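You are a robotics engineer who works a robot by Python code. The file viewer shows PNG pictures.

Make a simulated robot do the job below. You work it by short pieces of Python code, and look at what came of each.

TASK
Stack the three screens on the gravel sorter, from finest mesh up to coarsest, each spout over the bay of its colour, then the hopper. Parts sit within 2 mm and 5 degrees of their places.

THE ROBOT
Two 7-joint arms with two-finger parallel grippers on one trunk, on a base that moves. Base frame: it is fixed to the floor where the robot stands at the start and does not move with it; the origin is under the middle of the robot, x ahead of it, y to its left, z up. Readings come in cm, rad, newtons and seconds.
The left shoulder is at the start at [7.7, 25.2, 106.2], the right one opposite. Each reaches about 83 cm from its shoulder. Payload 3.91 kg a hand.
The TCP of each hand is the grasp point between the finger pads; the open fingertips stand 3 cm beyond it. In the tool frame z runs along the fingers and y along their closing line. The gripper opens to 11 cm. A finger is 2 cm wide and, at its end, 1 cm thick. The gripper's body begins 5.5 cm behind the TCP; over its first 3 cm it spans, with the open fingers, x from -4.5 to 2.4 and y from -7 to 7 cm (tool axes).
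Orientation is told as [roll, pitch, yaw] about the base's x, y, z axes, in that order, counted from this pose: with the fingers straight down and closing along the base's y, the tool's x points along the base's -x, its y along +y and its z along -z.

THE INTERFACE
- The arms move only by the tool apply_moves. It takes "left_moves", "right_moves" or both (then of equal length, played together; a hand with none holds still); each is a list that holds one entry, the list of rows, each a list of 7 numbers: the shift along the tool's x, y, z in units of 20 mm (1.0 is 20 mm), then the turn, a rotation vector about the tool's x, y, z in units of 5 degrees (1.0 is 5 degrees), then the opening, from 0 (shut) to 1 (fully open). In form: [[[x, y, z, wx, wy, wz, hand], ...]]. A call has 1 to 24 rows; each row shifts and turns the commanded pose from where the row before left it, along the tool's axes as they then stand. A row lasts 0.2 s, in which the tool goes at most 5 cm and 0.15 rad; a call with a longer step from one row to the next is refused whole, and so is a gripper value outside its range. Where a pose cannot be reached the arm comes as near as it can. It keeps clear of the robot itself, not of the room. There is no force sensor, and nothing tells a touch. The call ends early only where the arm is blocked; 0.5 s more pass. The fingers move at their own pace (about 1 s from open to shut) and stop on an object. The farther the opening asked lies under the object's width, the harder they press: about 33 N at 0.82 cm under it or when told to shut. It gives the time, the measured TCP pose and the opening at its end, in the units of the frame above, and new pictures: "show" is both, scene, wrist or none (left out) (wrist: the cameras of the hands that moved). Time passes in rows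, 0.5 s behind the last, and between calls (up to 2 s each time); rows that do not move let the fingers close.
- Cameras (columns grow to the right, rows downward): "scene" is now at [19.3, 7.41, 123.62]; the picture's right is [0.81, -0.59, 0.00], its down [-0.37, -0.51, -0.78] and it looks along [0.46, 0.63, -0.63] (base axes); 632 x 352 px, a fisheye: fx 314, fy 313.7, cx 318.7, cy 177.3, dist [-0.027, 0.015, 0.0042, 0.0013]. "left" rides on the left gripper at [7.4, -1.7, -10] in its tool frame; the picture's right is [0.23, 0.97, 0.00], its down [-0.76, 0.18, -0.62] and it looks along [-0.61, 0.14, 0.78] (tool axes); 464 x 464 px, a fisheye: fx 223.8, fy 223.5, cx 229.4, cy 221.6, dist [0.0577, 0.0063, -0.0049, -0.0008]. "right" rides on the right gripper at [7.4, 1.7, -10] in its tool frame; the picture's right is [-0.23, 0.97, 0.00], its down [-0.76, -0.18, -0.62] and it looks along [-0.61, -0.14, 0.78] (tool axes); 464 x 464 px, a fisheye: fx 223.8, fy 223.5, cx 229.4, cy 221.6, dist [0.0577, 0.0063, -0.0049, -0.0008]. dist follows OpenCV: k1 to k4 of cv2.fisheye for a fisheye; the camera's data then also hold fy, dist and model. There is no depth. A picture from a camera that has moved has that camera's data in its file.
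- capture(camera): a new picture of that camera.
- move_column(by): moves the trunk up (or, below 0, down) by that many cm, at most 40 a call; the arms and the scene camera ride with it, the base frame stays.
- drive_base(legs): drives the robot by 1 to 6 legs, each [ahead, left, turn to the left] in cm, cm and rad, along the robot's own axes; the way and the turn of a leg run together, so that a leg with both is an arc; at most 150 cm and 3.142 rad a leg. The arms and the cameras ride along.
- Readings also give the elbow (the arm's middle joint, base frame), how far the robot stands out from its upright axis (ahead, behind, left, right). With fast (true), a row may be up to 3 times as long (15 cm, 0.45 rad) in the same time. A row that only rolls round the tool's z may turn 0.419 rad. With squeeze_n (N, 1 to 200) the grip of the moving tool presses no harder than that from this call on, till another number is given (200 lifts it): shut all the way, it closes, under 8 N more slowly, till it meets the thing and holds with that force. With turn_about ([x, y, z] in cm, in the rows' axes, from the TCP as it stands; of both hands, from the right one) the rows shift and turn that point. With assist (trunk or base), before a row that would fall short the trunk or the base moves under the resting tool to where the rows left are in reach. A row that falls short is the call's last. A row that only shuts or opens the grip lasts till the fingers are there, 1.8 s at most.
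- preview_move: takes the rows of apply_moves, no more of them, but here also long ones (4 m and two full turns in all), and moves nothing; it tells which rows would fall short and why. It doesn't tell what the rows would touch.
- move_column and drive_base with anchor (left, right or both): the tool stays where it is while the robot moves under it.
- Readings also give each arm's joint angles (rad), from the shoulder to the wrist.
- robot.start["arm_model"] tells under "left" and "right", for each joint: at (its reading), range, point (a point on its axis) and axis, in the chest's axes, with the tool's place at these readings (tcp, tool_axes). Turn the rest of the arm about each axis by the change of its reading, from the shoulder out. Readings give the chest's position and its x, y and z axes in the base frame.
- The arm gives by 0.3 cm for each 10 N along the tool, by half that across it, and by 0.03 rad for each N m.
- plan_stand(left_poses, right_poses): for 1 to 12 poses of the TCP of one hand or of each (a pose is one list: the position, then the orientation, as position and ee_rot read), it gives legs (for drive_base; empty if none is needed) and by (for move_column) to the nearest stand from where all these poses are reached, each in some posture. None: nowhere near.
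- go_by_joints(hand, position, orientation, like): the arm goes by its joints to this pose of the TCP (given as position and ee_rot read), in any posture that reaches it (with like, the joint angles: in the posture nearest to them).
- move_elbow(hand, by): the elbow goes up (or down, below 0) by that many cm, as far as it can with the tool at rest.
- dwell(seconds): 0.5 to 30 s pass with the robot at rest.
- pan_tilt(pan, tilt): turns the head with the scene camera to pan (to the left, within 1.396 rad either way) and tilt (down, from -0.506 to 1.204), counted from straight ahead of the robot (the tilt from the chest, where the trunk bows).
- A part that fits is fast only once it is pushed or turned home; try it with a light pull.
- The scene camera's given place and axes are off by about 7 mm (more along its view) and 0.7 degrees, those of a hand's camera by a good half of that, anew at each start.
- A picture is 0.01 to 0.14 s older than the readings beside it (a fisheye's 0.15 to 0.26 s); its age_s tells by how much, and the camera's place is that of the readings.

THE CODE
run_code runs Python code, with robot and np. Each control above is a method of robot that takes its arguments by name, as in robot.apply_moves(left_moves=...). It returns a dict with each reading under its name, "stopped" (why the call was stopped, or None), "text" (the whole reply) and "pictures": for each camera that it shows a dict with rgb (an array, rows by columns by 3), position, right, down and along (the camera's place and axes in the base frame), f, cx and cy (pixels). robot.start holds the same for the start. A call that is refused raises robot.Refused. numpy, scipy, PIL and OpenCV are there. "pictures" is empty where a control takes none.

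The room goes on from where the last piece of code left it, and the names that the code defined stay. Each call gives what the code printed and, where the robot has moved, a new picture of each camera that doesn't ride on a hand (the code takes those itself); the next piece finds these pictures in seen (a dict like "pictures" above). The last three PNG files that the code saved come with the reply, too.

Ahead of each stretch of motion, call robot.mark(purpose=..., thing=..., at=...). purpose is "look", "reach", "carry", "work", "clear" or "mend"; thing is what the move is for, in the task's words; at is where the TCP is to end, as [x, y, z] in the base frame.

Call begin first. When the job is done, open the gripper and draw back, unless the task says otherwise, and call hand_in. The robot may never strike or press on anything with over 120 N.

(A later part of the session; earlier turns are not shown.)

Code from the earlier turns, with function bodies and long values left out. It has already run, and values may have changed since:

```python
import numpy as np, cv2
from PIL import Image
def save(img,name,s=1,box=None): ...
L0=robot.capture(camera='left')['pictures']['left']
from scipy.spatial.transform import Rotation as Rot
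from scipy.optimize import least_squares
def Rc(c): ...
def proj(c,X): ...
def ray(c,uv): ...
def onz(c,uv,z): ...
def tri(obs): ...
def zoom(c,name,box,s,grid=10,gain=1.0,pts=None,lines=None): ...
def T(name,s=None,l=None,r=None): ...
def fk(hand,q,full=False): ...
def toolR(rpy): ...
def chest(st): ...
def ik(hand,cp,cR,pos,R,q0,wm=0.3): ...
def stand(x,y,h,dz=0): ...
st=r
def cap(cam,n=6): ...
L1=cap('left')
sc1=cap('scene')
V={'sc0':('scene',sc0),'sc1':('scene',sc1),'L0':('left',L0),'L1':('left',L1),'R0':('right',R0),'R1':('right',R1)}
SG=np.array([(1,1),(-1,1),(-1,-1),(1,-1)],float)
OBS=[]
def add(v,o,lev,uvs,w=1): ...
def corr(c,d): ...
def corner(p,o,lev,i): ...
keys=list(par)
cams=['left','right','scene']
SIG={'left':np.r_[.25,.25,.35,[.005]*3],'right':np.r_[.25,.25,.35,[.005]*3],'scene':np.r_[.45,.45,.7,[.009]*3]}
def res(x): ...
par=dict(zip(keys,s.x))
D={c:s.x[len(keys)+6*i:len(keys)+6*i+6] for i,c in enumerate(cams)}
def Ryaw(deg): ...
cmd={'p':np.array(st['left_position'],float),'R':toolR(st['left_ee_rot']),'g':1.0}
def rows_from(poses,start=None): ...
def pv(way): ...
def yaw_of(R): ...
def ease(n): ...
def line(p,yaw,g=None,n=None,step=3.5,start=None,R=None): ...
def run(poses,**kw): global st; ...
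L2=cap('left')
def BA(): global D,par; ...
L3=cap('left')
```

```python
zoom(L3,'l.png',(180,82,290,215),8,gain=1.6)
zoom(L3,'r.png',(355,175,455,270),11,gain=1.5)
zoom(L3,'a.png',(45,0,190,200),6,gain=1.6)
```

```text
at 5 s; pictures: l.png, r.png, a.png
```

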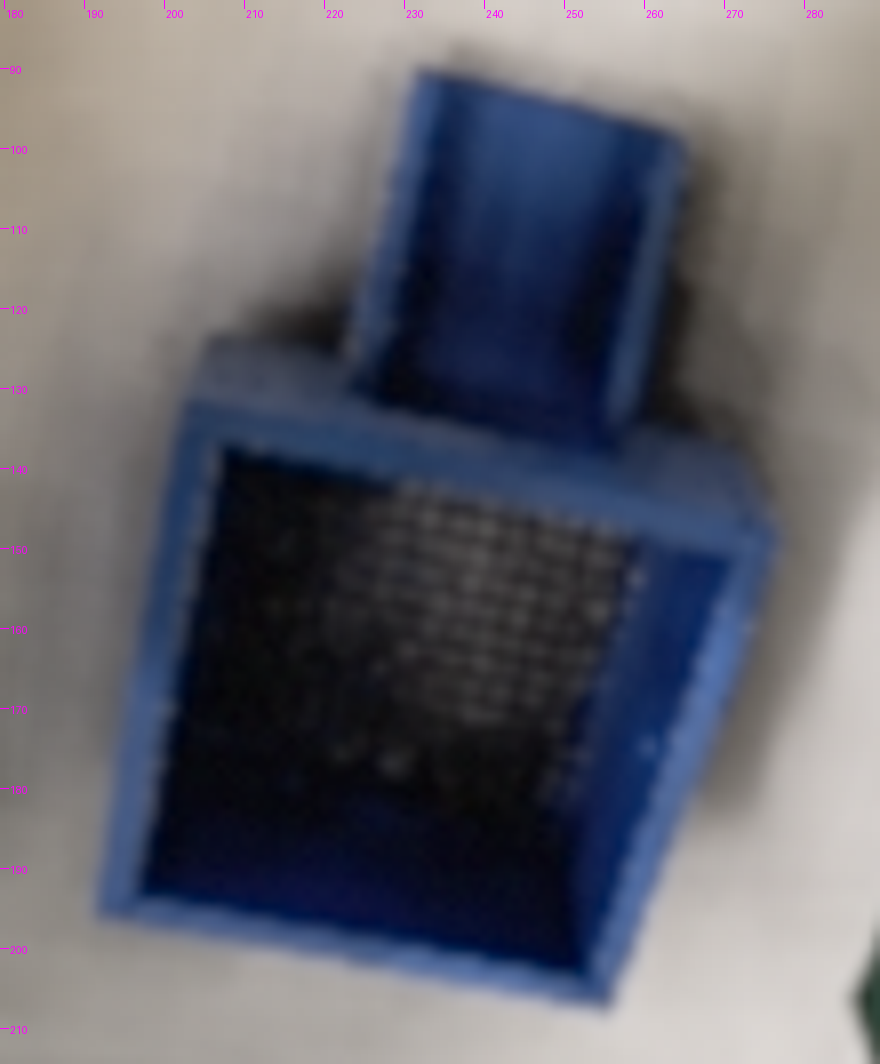

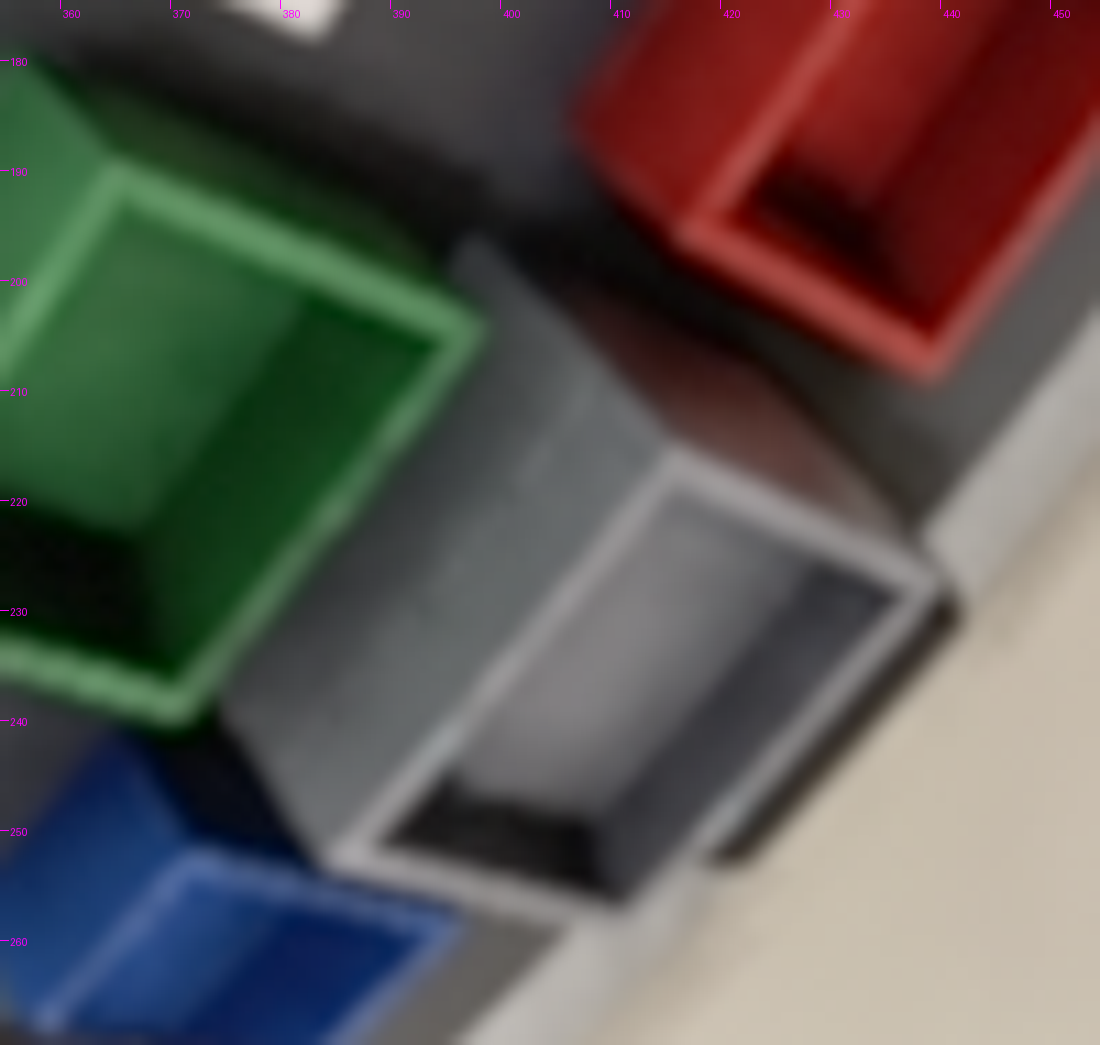

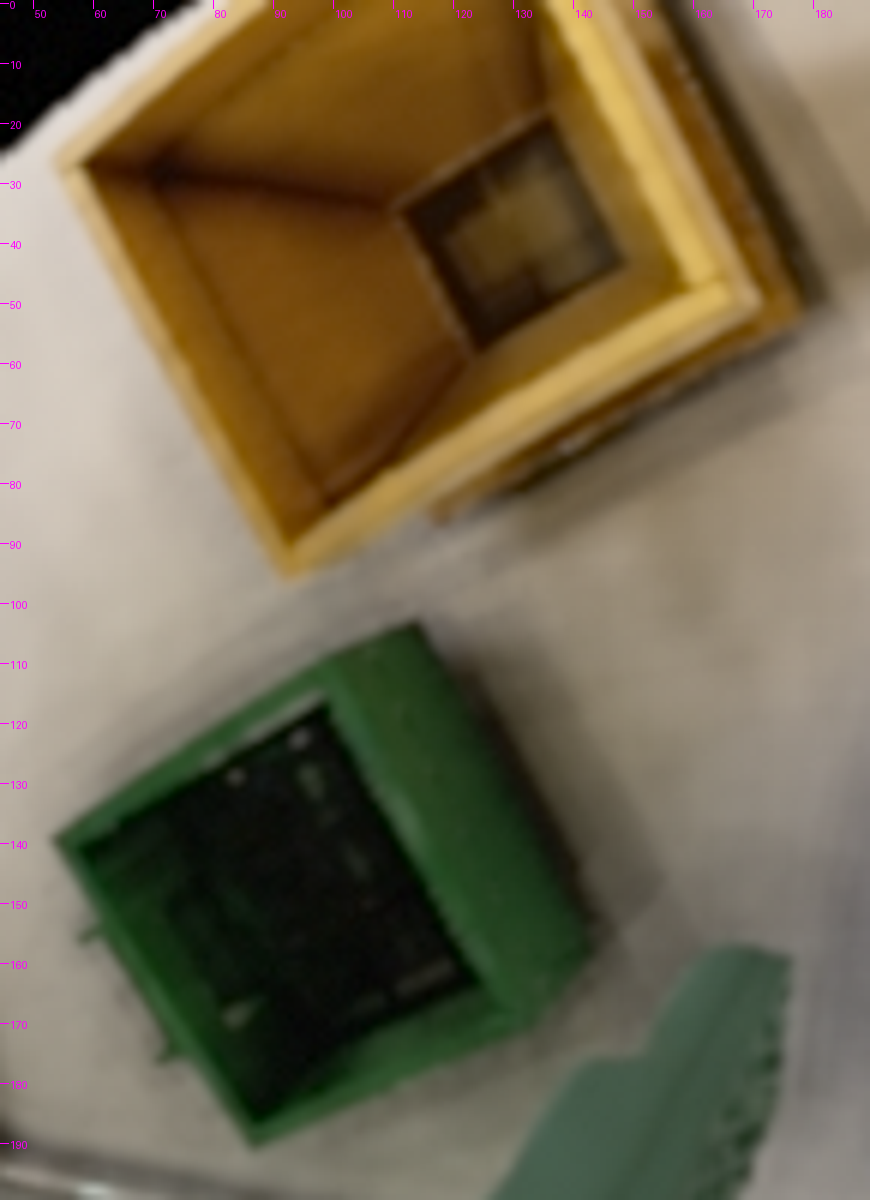

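```python
add('L3','b','top',[(202.5,131.5),(191.3,196),(255.8,208),(277,147.3)],1.5);add('L3','b','bot',[(205.5,123),None,None,(271.5,137.5)])
add('L3','t','top',[(440.7,226.7),(415,213.7),(383,253),(411.5,259.3)])
add('L3','g','top',[(87,191),(132,171),(99.5,109.5),(53,139)]);add('L3','g','bot',[None,(144,157),(114,102.5),None])
add('L3','y','top',[(92.5,96.5),None,None,(53,26.3)]);add('L3','y','bot',[(117,86.5),(178.7,52.5),None,None])
BA()
L3['tcp']=(np.array(st['left_position']),toolR(st['left_ee_rot']))
p_,R_=L3['tcp']
print('mount',R_.T@(L3['position']-p_),R_.T@Rc(L3))
c=corr(L3,D['left']);print('mount corr',R_.T@(c['position']-p_))
pts=[p_+R_@np.array([x,y,3]) for x in(-1,1) for y in(-3.97,-4.97,3.97,4.97)]
def boxlines(c,o,lev):
    P4=[corner(par,o,lev,i) for i in range(4)]
    return [proj(c,np.linspace(P4[i],P4[(i+1)%4],8)) for i in range(4)]
zoom(L3,'l.png',(130,110,340,240),6,gain=1.6,pts=proj(c,pts),lines=boxlines(c,'b','top'))
```

```text
{'gx': (50.69, 0.07), 'gy': (35.21, 0.07), 'ga': (-124.25, 0.01), 'rx': (43.77, 0.09), 'ry': (54.13, 0.09), 'ra': (-118.1, 0.01), 'yx': (48.69, 0.08), 'yy': (44.16, 0.07), 'ya': (-120.51, 0.01), 'bx': (61.07, 0.07), 'by': (40.39, 0.07), 'ba': (114.55, 0.0), 'tx': (81.53, 0.13), 'ty': (47.59, 0.1), 'ta': (20.67, 0.01), 'w': (2.77, 0.01), 'wy': (2.87, 0.02), 'zt': (87.69, 0.32), 'zb': (85.14, 0.32), 'zyt': (89.22, 0.32), 'zyb': (85.15, 0.33), 'ztt': (88.61, 0.34)}
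{'left': (array([-0.15,  0.46,  0.03]), array([-0.16, -0.22,  0.12])), 'right': (array([-0.16,  0.2 ,  0.58]), array([ 0.05, -0.28, -0.02])), 'scene': (array([-0.4 ,  0.51,  0.08]), array([ 0.3 ,  0.62, -0.05]))} 0.6270985745903458
mount [  7.44  -1.73 -10.26] [[ 0.23 -0.76 -0.61]
 [ 0.97  0.18  0.14]
 [-0.   -0.62  0.78]]
mount corr [  7.03  -1.79 -10.52]
at 5 s; pictures: l.png
```

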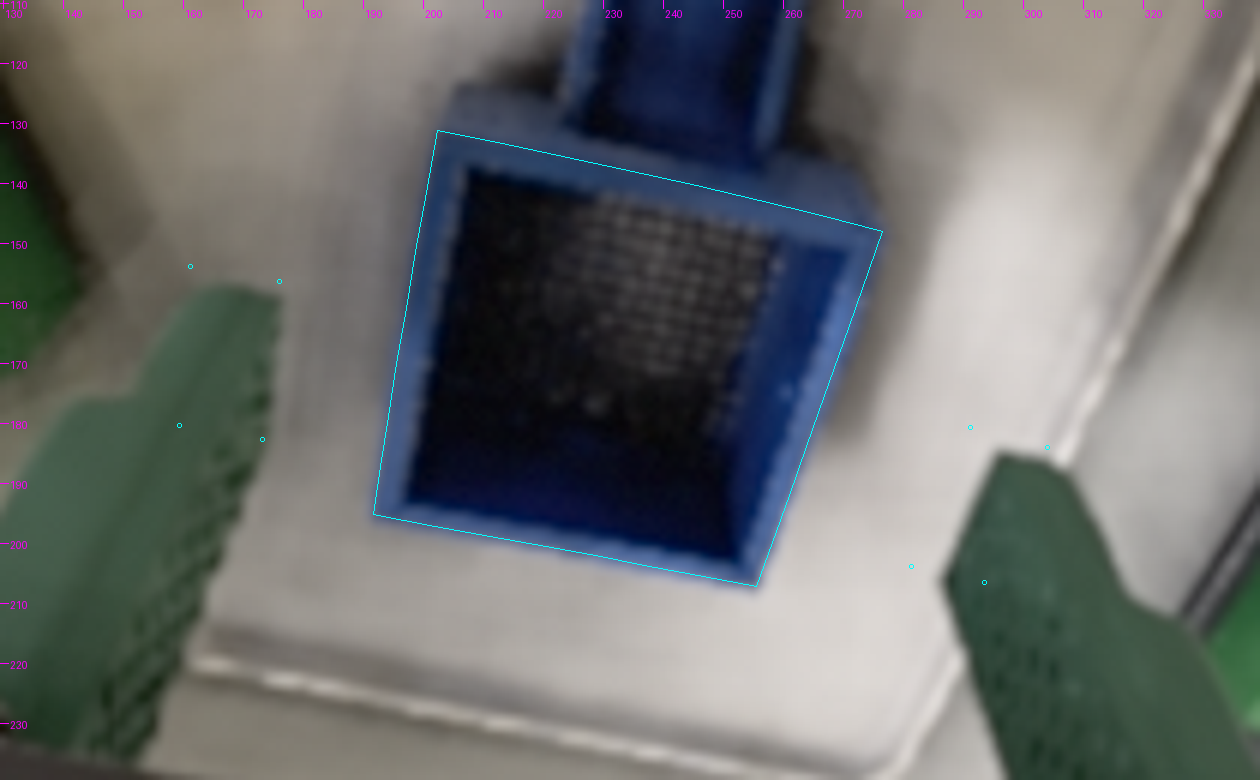

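```python
def montage(ims,name,cols):
    w=max(i.width for i in ims);h=max(i.height for i in ims);rows=-(-len(ims)//cols)
    M=Image.new('RGB',(w*cols,h*rows))
    for k,i in enumerate(ims): M.paste(i,((k%cols)*w,(k//cols)*h))
    M.save(name)
montage([zoom(L0,None,(130,145,170,190),11,gain=1.5),zoom(L2,None,(135,145,175,190),11,gain=1.5),zoom(L3,None,(150,145,190,190),11,gain=1.5),
zoom(L1,None,(298,178,338,223),11,gain=1.5),zoom(L2,None,(292,178,332,223),11,gain=1.5),zoom(L3,None,(278,175,318,220),11,gain=1.5)],'l.png',3)
```

```text
at 5 s; pictures: l.png
```

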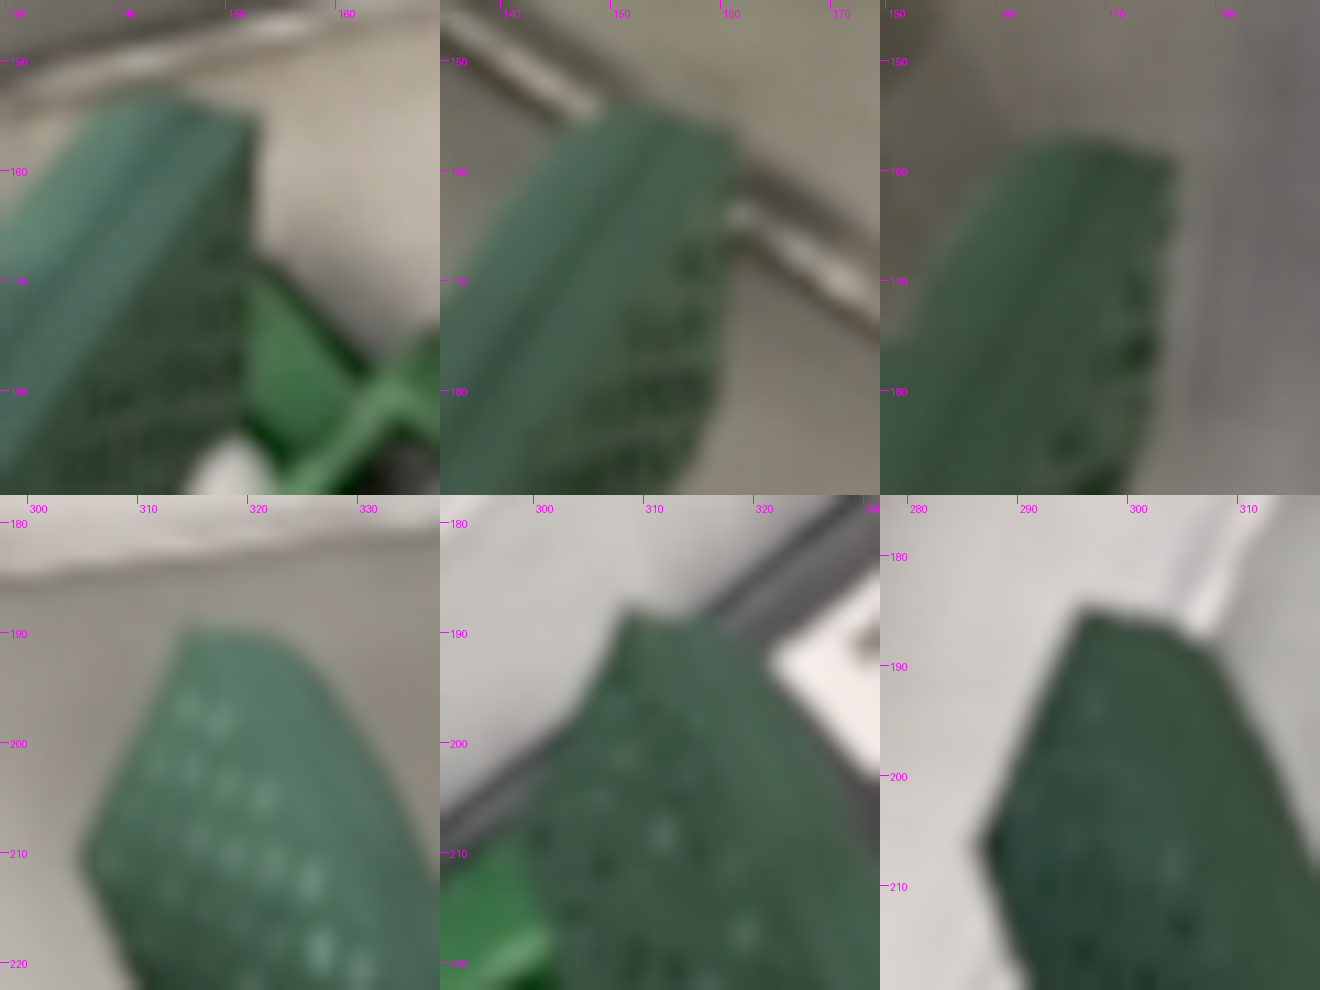

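```python
TCP={'L0':([32.64,43.74,113.36],[-0.001,-0.002,0.001]),'L1':([52.28,39.68,113.4],[-0.001,0,0.001]),'L2':([57.32,40.44,101.91],np.radians([0.17,-0.11,-40.05])),'L3':(st['left_position'],st['left_ee_rot'])}
def mount():
    ps=[];Rs=[]
    for v,(p,e) in TCP.items():
        c=V[v][1];R=toolR(e);ps.append(R.T@(c['position']-np.array(p)));Rs.append(R.T@Rc(c))
    return np.array(ps),Rot.from_matrix(Rs)
ps,Rs=mount();print(ps,np.degrees((Rs.mean().inv()*Rs).as_rotvec()))
def mkcam(p,R,base):
    o=dict(base);o['position']=np.array(p);o['right'],o['down'],o['along']=R.T;return o
M0=mkcam(ps.mean(0),Rs.mean().as_matrix(),L3)
FO=[(11,-1,1,(153.3,154.8)),(11,-1,-1,(151,180)),(11,1,1,(314.3,188.7)),(11,1,-1,(304.5,210.5)),(9.9,-1,1,(161.7,156.3)),(9.9,-1,-1,(159.7,181.5)),(9.9,1,1,(307.8,187)),(7.94,-1,1,(176.7,158.6)),(7.94,-1,-1,(174.2,184.5)),(7.94,1,1,(295.7,184)),(7.94,1,-1,(286,206.3))]
def ff(x):
    c=corr(M0,x[:6])
    return np.r_[np.concatenate([(proj(c,[sx*x[6],sy*(w/2+x[7]),x[8]])[0]-u)/.4 for w,sy,sx,u in FO]),x[:6]/SIG['left'],(x[6]-1)/.2,x[7]/.1,(x[8]-3)/.05]
s=least_squares(ff,np.r_[np.zeros(6),1,0,3]);print(s.x[:3],np.degrees(s.x[3:6]),s.x[6:],s.fun,corr(M0,s.x[:6])['position'])
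```

```text
[[  7.29  -1.92 -10.18]
 [  7.47  -1.75 -10.14]
 [  7.32  -1.89 -10.16]
 [  7.44  -1.73 -10.26]] [[-0.02  0.01  0.03]
 [-0.08  0.06  0.06]
 [ 0.04 -0.11 -0.08]
 [ 0.06  0.03 -0.01]]
[-0.26  0.27  0.38] [-0.02 -0.    0.09] [0.94 0.03 3.  ] [-0.23 -0.19  2.16  0.77  1.47  0.66 -0.58 -0.72 -0.39 -0.48 -0.07  0.42
  0.66  0.5  -0.26  0.28 -1.12 -0.84 -0.67  0.02 -1.02 -0.35 -1.06  1.09
  1.09 -0.07 -0.01  0.32 -0.3   0.26  0.01] [  6.88  -1.98 -10.06]
at 5 s; pictures: none, as the robot has not moved
```

```python
def leftcam(c,p,e):
    R=toolR(e);p=np.array(p,float)
    pos=(c['position']+p+R@M0['position'])/2
    Rm=Rot.from_matrix([Rc(c),R@Rc(M0)]).mean().as_matrix()
    return mkcam(pos,Rm,c)
for v,(p,e) in TCP.items(): V[v]=('left',leftcam(V[v][1],p,e))
PRE={'sc0','L0','R0'}
par.update(fx=.95,fy=0.,fz=3.,dx=0.,dy=0.,dh=0.,wt=2.75)
PRI={'fx':(1,.2),'fy':(0,.08),'fz':(3,.05),'dx':(0,.3),'dy':(0,.3),'dh':(0,.005)}
def corner(p,o,lev,i):
    w=p['wy'] if (o=='y' and lev=='top') else p['w']
    z=p['ztt'] if o=='t' else p[('zy' if o=='y' else 'z')+lev[0]]
    a=p[o+'a'];s=SG[i]*w
    return np.array([p[o+'x']+np.cos(a)*s[0]-np.sin(a)*s[1],p[o+'y']+np.sin(a)*s[0]+np.cos(a)*s[1],z])
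del par['wt']
DV={}
def camof(v,p,D,DV):
    n,c=V[v];c=corr(c,D[n]+DV.get(v,np.zeros(6)))
    if v in PRE:
        Rz=Rot.from_euler('z',p['dh']).as_matrix();c=mkcam(Rz@c['position']+[p['dx'],p['dy'],0],Rz@Rc(c),c)
    return c
SV=np.r_[[.05]*3,[.0015]*3]
def BA2():
    global par,D,DV
    keys=list(par);vs=list(V);nk=len(keys)
    byv={v:[o for o in OBS if o[0]==v] for v in vs}
    def unpack(x): return dict(zip(keys,x)),{c:x[nk+6*i:nk+6*i+6] for i,c in enumerate(cams)},{v:x[nk+18+6*i:nk+24+6*i] for i,v in enumerate(vs)}
    def res(x):
        p,D,DV=unpack(x);out=[]
        for v in vs:
            if not byv[v]: continue
            c=camof(v,p,D,DV);X=[corner(p,o,lev,i) for _,o,lev,i,u,w in byv[v]]
            out.append(((proj(c,X)-np.array([o[4] for o in byv[v]]))*np.array([[o[5]] for o in byv[v]])/.5).ravel())
        c=corr(M0,D['left'])
        out.append(((proj(c,[[sx*p['fx'],sy*(w/2+p['fy']),p['fz']] for w,sy,sx,u in FO])-np.array([f[3] for f in FO]))/.5).ravel())
        return np.concatenate(out+[D[c]/SIG[c] for c in cams]+[DV[v]/SV for v in vs]+[[(p[k]-m)/s for k,(m,s) in PRI.items()]])
    s=least_squares(res,np.r_[list(par.values()),np.concatenate([D[c] for c in cams]),np.concatenate([DV.get(v,np.zeros(6)) for v in vs])],loss='soft_l1',f_scale=2,x_scale='jac')
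    par,D,DV=unpack(s.x);sd=np.sqrt(np.diag(np.linalg.inv(s.jac.T@s.jac)))
    print({k:(round(float(np.degrees(v) if k[-1] in'ah' else v),2),round(float(e),2)) for (k,v),e in zip(par.items(),sd)});print({c:(d[:3],np.degrees(d[3:])) for c,d in D.items()},np.sqrt(np.mean(s.fun**2))*.5)
    print('mount',corr(M0,D['left'])['position']);print({v:(d[:3],np.degrees(d[3:])) for v,d in DV.items() if v[0]=='L'})
BA2()
```

```text
{'gx': (50.68, 0.07), 'gy': (35.22, 0.06), 'ga': (-124.11, 0.0), 'rx': (43.77, 0.09), 'ry': (53.92, 0.08), 'ra': (-117.88, 0.01), 'yx': (48.7, 0.07), 'yy': (44.07, 0.05), 'ya': (-120.48, 0.0), 'bx': (60.89, 0.07), 'by': (40.36, 0.05), 'ba': (114.71, 0.0), 'tx': (80.85, 0.15), 'ty': (47.47, 0.09), 'ta': (21.33, 0.01), 'w': (2.72, 0.01), 'wy': (2.86, 0.02), 'zt': (87.49, 0.14), 'zb': (84.97, 0.15), 'zyt': (88.94, 0.14), 'zyb': (84.94, 0.15), 'ztt': (88.46, 0.16), 'fx': (0.94, 0.01), 'fy': (0.01, 0.04), 'fz': (2.99, 0.05), 'dx': (0.2, 0.13), 'dy': (-0.01, 0.13), 'dh': (-0.09, 0.0)}
{'left': (array([-0.19,  0.32,  0.41]), array([ 0.12, -0.24,  0.07])), 'right': (array([0.26, 0.12, 1.03]), array([ 0.07, -0.14, -0.54])), 'scene': (array([-0.2 ,  0.86,  1.01]), array([ 0.42,  0.24, -0.18]))} 0.4472244692311639
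mount [  6.85  -1.9  -10.06]
{'L0': (array([ 0.03,  0.03, -0.02]), array([-0.04,  0.07,  0.02])), 'L1': (array([ 0.02, -0.02, -0.03]), array([0.06, 0.01, 0.04])), 'L2': (array([-0.01,  0.06,  0.05]), array([-0.11, -0.02, -0.  ])), 'L3': (array([-0.03, -0.02,  0.02]), array([ 0.07, -0.07, -0.05]))}
at 5 s; pictures: none, as the robot has not moved
```

```python
def hold(g,n=1): return [(cmd['p'].copy(),cmd['R'].copy(),g)]*n
def view(name,n=6):
    c=cap('left',n);TCP[name]=(st['left_position'],st['left_ee_rot']);V[name]=('left',leftcam(c,*TCP[name]));return V[name][1]
robot.mark(purpose='reach',thing='blue screen (finest mesh)',at=[60.9,40.4,88.5])
ps=line((60.92,40.36,88.55),-65.3,0.66,n=4)
ps+= [(ps[-1][0],ps[-1][1],0.66),(ps[-1][0],ps[-1][1],0.0)]
run(ps,squeeze_n=20)
L4=view('L4')
zoom(L4,'l.png',(130,80,350,280),6,grid=10,gain=1.7)
```

```text
t 7.6 stopped None pos [60.71, 40.39, 88.67] err [-0.21  0.03  0.12] rot [  0.     0.06 -65.09] w 5.54 q [0.216, 1.876, 0.202, 2.04, 1.759, -1.304, -0.609] chest [25.56, -3.99, 107.25]
at 8 s; pictures: scene, l.png
```

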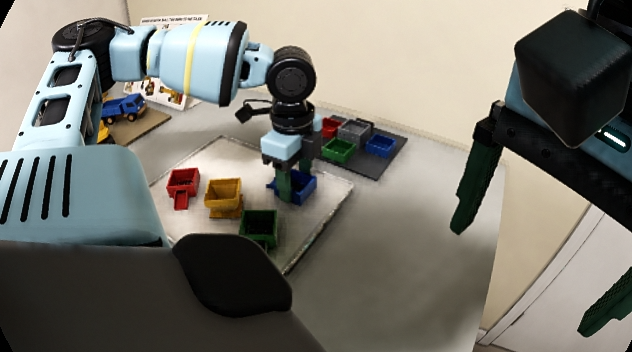

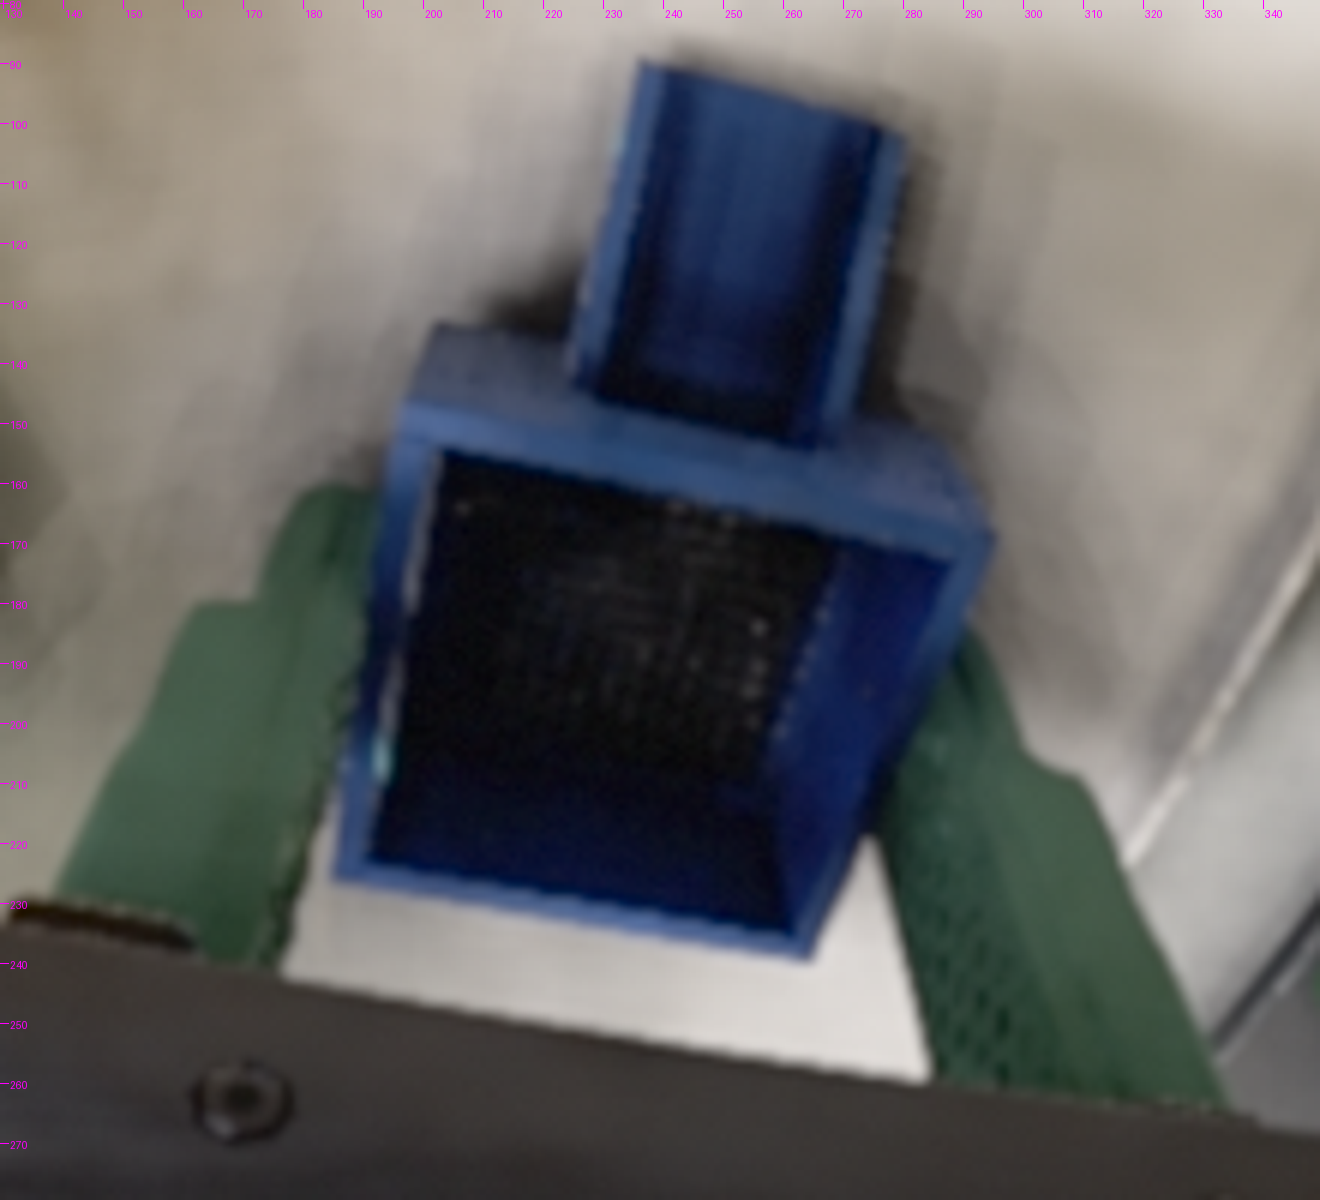

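```python
Mc=corr(M0,D['left'])
def camat(p,yaw):
    R=Ryaw(yaw);return mkcam(np.array(p)+R@Mc['position'],R@Rc(Mc),Mc)
ims=[]
for p,y in [((72,43,97),60),((73,46,97),90),((76,48,97),100),((78,50,97),105),((80.85,47.5,96),111.3),((72,44,97),111.3)]:
    ims.append(zoom(L4,None,(0,0,464,290),1,grid=0,gain=1.7,lines=boxlines(camat(p,y),'t','top')))
montage(ims,'l.png',3)
```

```text
at 8 s; pictures: l.png
```

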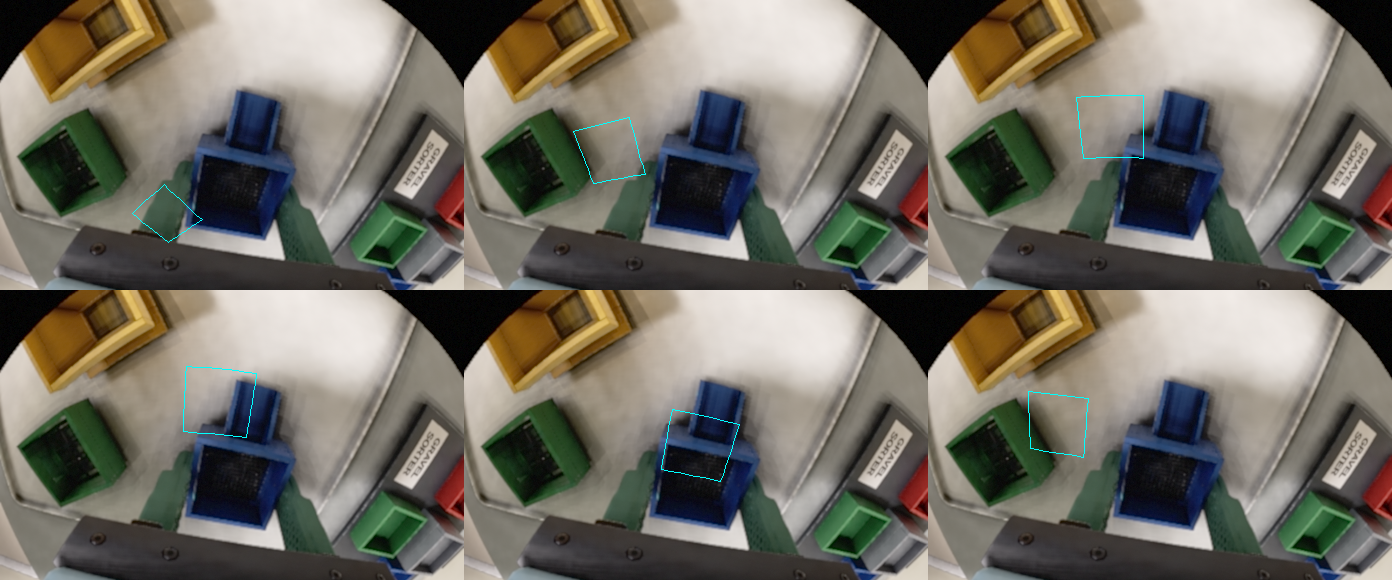

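```python
def trap(n,r=2):
    v=np.minimum(np.minimum(np.arange(1,n+1),np.arange(n,0,-1))/(r+.0),1.0);return np.cumsum(v)/v.sum()
def carry(p,yaw,zc,n,nl=2,nz=4,g=None,gn=None):
    # rise to zc over nz rows; xy and yaw start after nl rows; z blends to the end height
    s=cmd;p=np.array(p,float);t=np.r_[np.zeros(nl),trap(n-nl)];zz=np.r_[trap(nz),np.ones(n-nz)]
    out=[]
    for k in range(n):
        xy=s['p'][:2]+(p[:2]-s['p'][:2])*t[k];u=np.clip((t[k]-.5)*2,0,1);u=3*u*u-2*u**3
        z=s['p'][2]+(zc-s['p'][2])*zz[k]+(p[2]-zc)*u
        out.append((np.r_[xy,z],Ryaw(s['yaw']+(yaw-s['yaw'])*t[k]),s['g'] if g is None else s['g']+(g-s['g'])*t[k]))
    return out
robot.mark(purpose='carry',thing='blue screen onto the gravel sorter',at=[80.85,47.5,92.0])
ps=carry((74.5,46.3,96),101,96,24,nl=2,nz=5)
print(np.abs(np.array(rows_from(ps))).max(0))
run(ps)
L5=view('L5');sc2=cap('scene',3)
zoom(L5,'l.png',(0,0,464,300),3,grid=20,gain=1.5,lines=boxlines(corr(L5,D['left']),'t','top'))
```

```text
[0.35 0.35 0.93 0.   0.   1.58 0.  ]
t 12.9 stopped None pos [74.28, 46.3, 96.14] err [-0.22  0.    0.14] rot [  0.06  -0.06 101.13] w 0.02 q [-0.133, 2.321, 0.318, 1.326, 2.265, -1.272, 1.796] chest [25.57, -3.96, 107.21]
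at 13 s; pictures: scene, l.png
```

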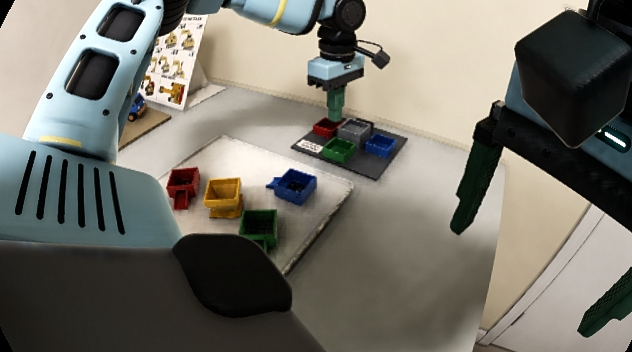

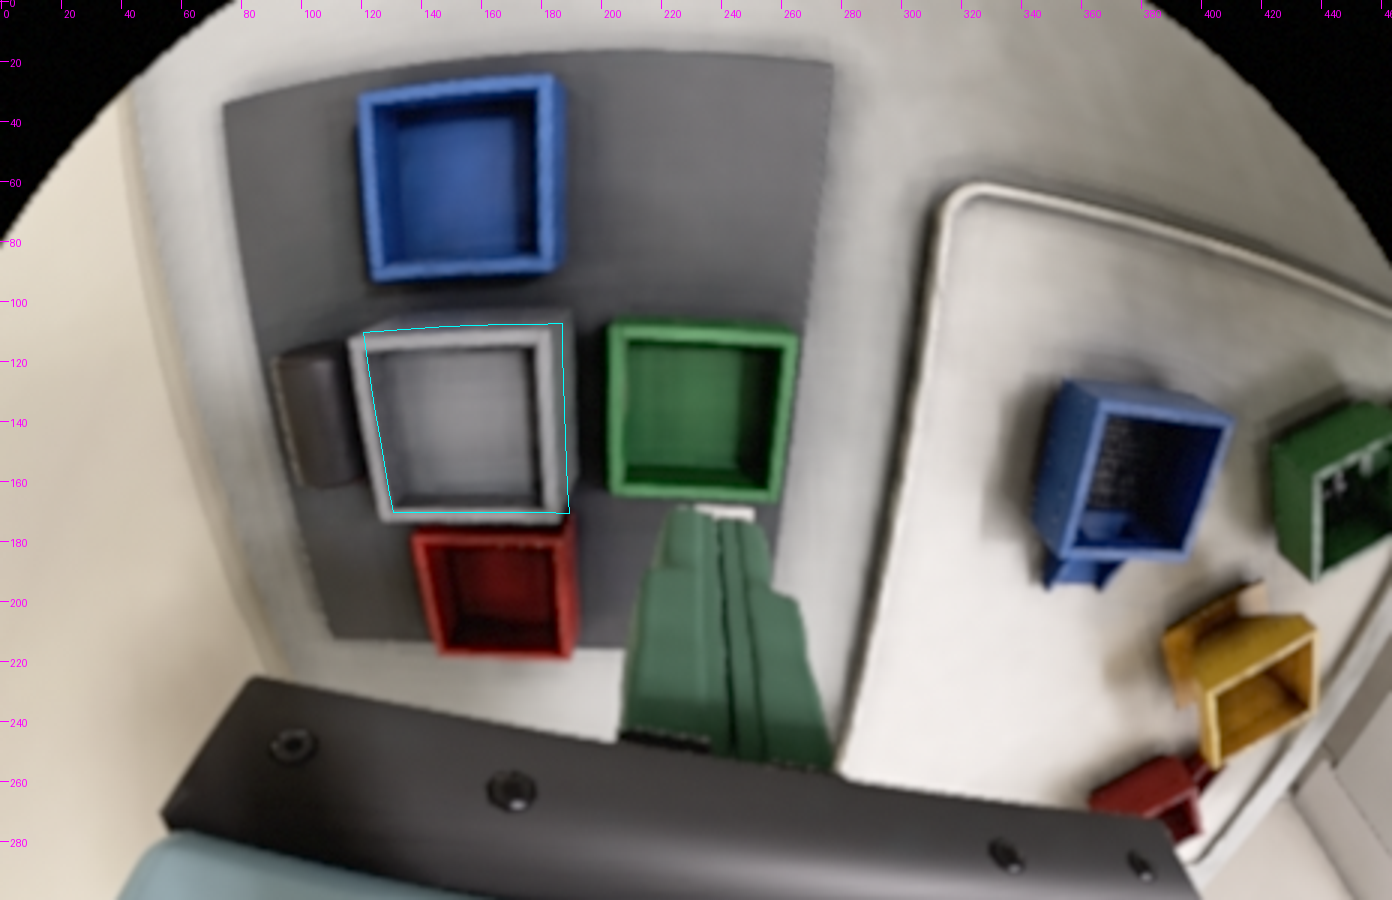

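```python
print(st['text'])
c5=corr(L5,D['left'])
montage([zoom(sc1,None,(255,155,330,215),8,gain=1.4),zoom(sc2,None,(255,155,330,215),8,gain=1.4)],'a.png',2)
zoom(L5,'l.png',(325,110,435,215),9,gain=1.5,lines=boxlines(c5,'b','top')+boxlines(c5,'b','bot')[:3])
# blue in the tool frame in L4
u4=np.array([(196,147),(184.3,226),(265,240),(295.7,167.7)]);ub=np.array([(201.7,133),(286,153.7)])
def held(x,w,h,c=None):
    R=Rot.from_rotvec(x[3:6]).as_matrix()
    top=np.c_[SG[:,0]*w,-SG[:,1]*w,np.zeros(4)];bot=top+[0,0,h]
    return top@R.T+x[:3],bot@R.T+x[:3]
for w in (2.7,2.8):
    f=lambda x:np.r_[(proj(Mc,held(x,w,x[6])[0])-u4).ravel(),(proj(Mc,held(x,w,x[6])[1][[0,3]])-ub).ravel()]
    s=least_squares(f,[0,0,1,0,0,0,2.5]);print(w,s.x[:3],np.degrees(s.x[3:6]),s.x[6],s.fun)
```

```text
t: 12.9
left_position: [74.28, 46.3, 96.14]
left_ee_rot: [0.001, -0.001, 1.765]
left_grip_width: 0.02
left_joint angles: [-0.133, 2.321, 0.318, 1.326, 2.265, -1.272, 1.796]
left_elbow: [44.63, 44.68, 122.09]
right_position: [55.39, 2.71, 110.11]
right_ee_rot: [0.0, 0.001, 0.002]
right_grip_width: 11.01
right_joint angles: [2.384, -0.051, -1.105, 1.627, -1.271, 1.993, -1.34]
right_elbow: [59.0, -24.85, 115.71]
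left joints allow a turn about the tool's z of: [4.887, -1.396]
trunk travel left (down, up): [-32.5, 18.9]
robot x, y, heading: [19.29, -4.07, -0.001]
stands out: [60.8, 31.2, 57.2, 31.4]
chest position: [25.57, -3.96, 107.21]
chest axes: [[0.8454, -0.0001, -0.5341], [0.0, 1.0, -0.0002], [0.5341, 0.0001, 0.8454]]
head pan, tilt: [0.939, 0.684]
2.7 [ 0.08 -0.02  0.89] [-0.    0.   -0.16] 2.3309585586649373 [ 0.21 -0.77  0.28  0.2  -0.12 -0.01 -0.32  0.77 -0.34  0.55  0.29 -0.73]
2.8 [-0.17  0.05  1.29] [-0.    0.   -0.16] 2.4172906445550844 [ 0.21 -0.77  0.28  0.2  -0.12 -0.01 -0.32  0.77 -0.34  0.55  0.29 -0.73]
at 13 s; pictures: a.png, l.png
```

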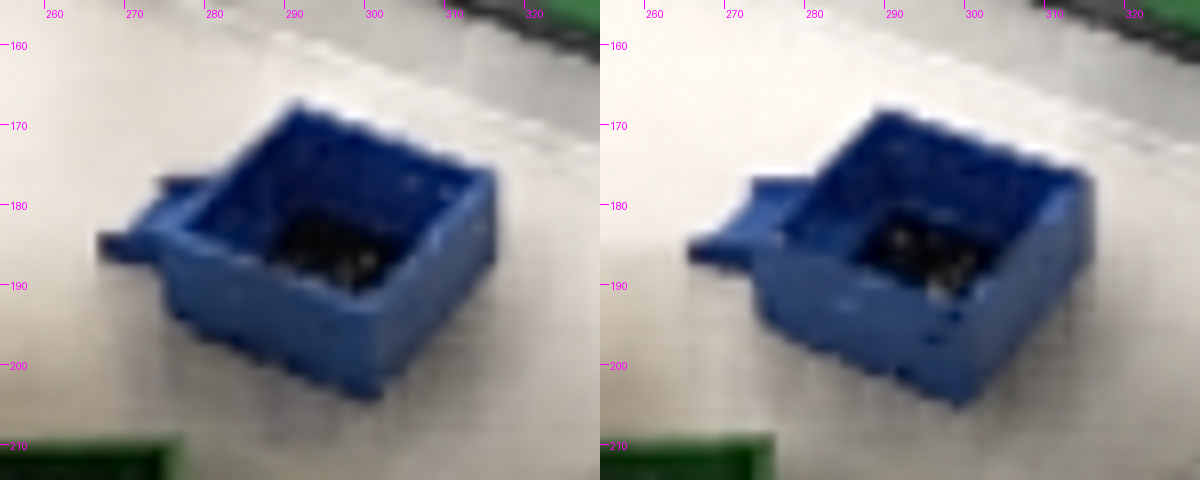

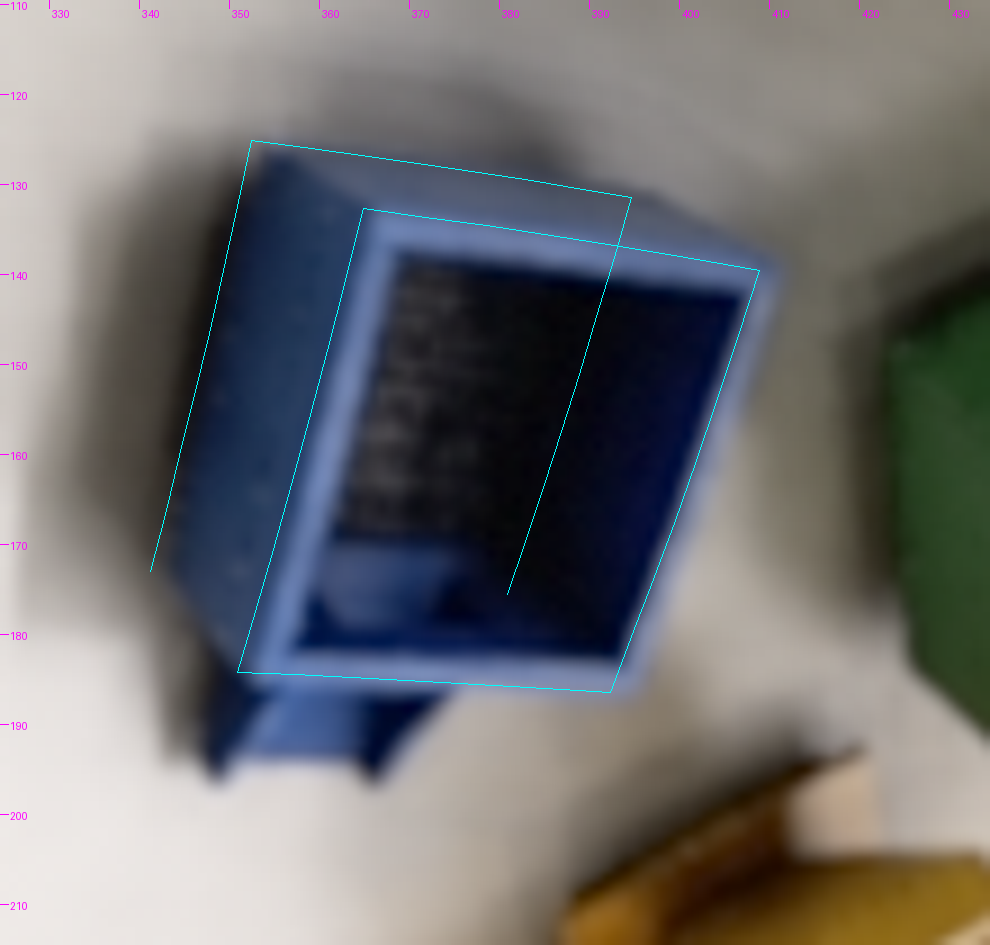

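```python
zoom(L5,'l.png',(85,95,205,185),11,gain=1.2)
zoom(L5,'r.png',(105,10,280,230),5,gain=1.4)
zoom(L5,'a.png',(335,120,464,290),7,gain=1.4)
```

```text
at 13 s; pictures: l.png, r.png, a.png
```

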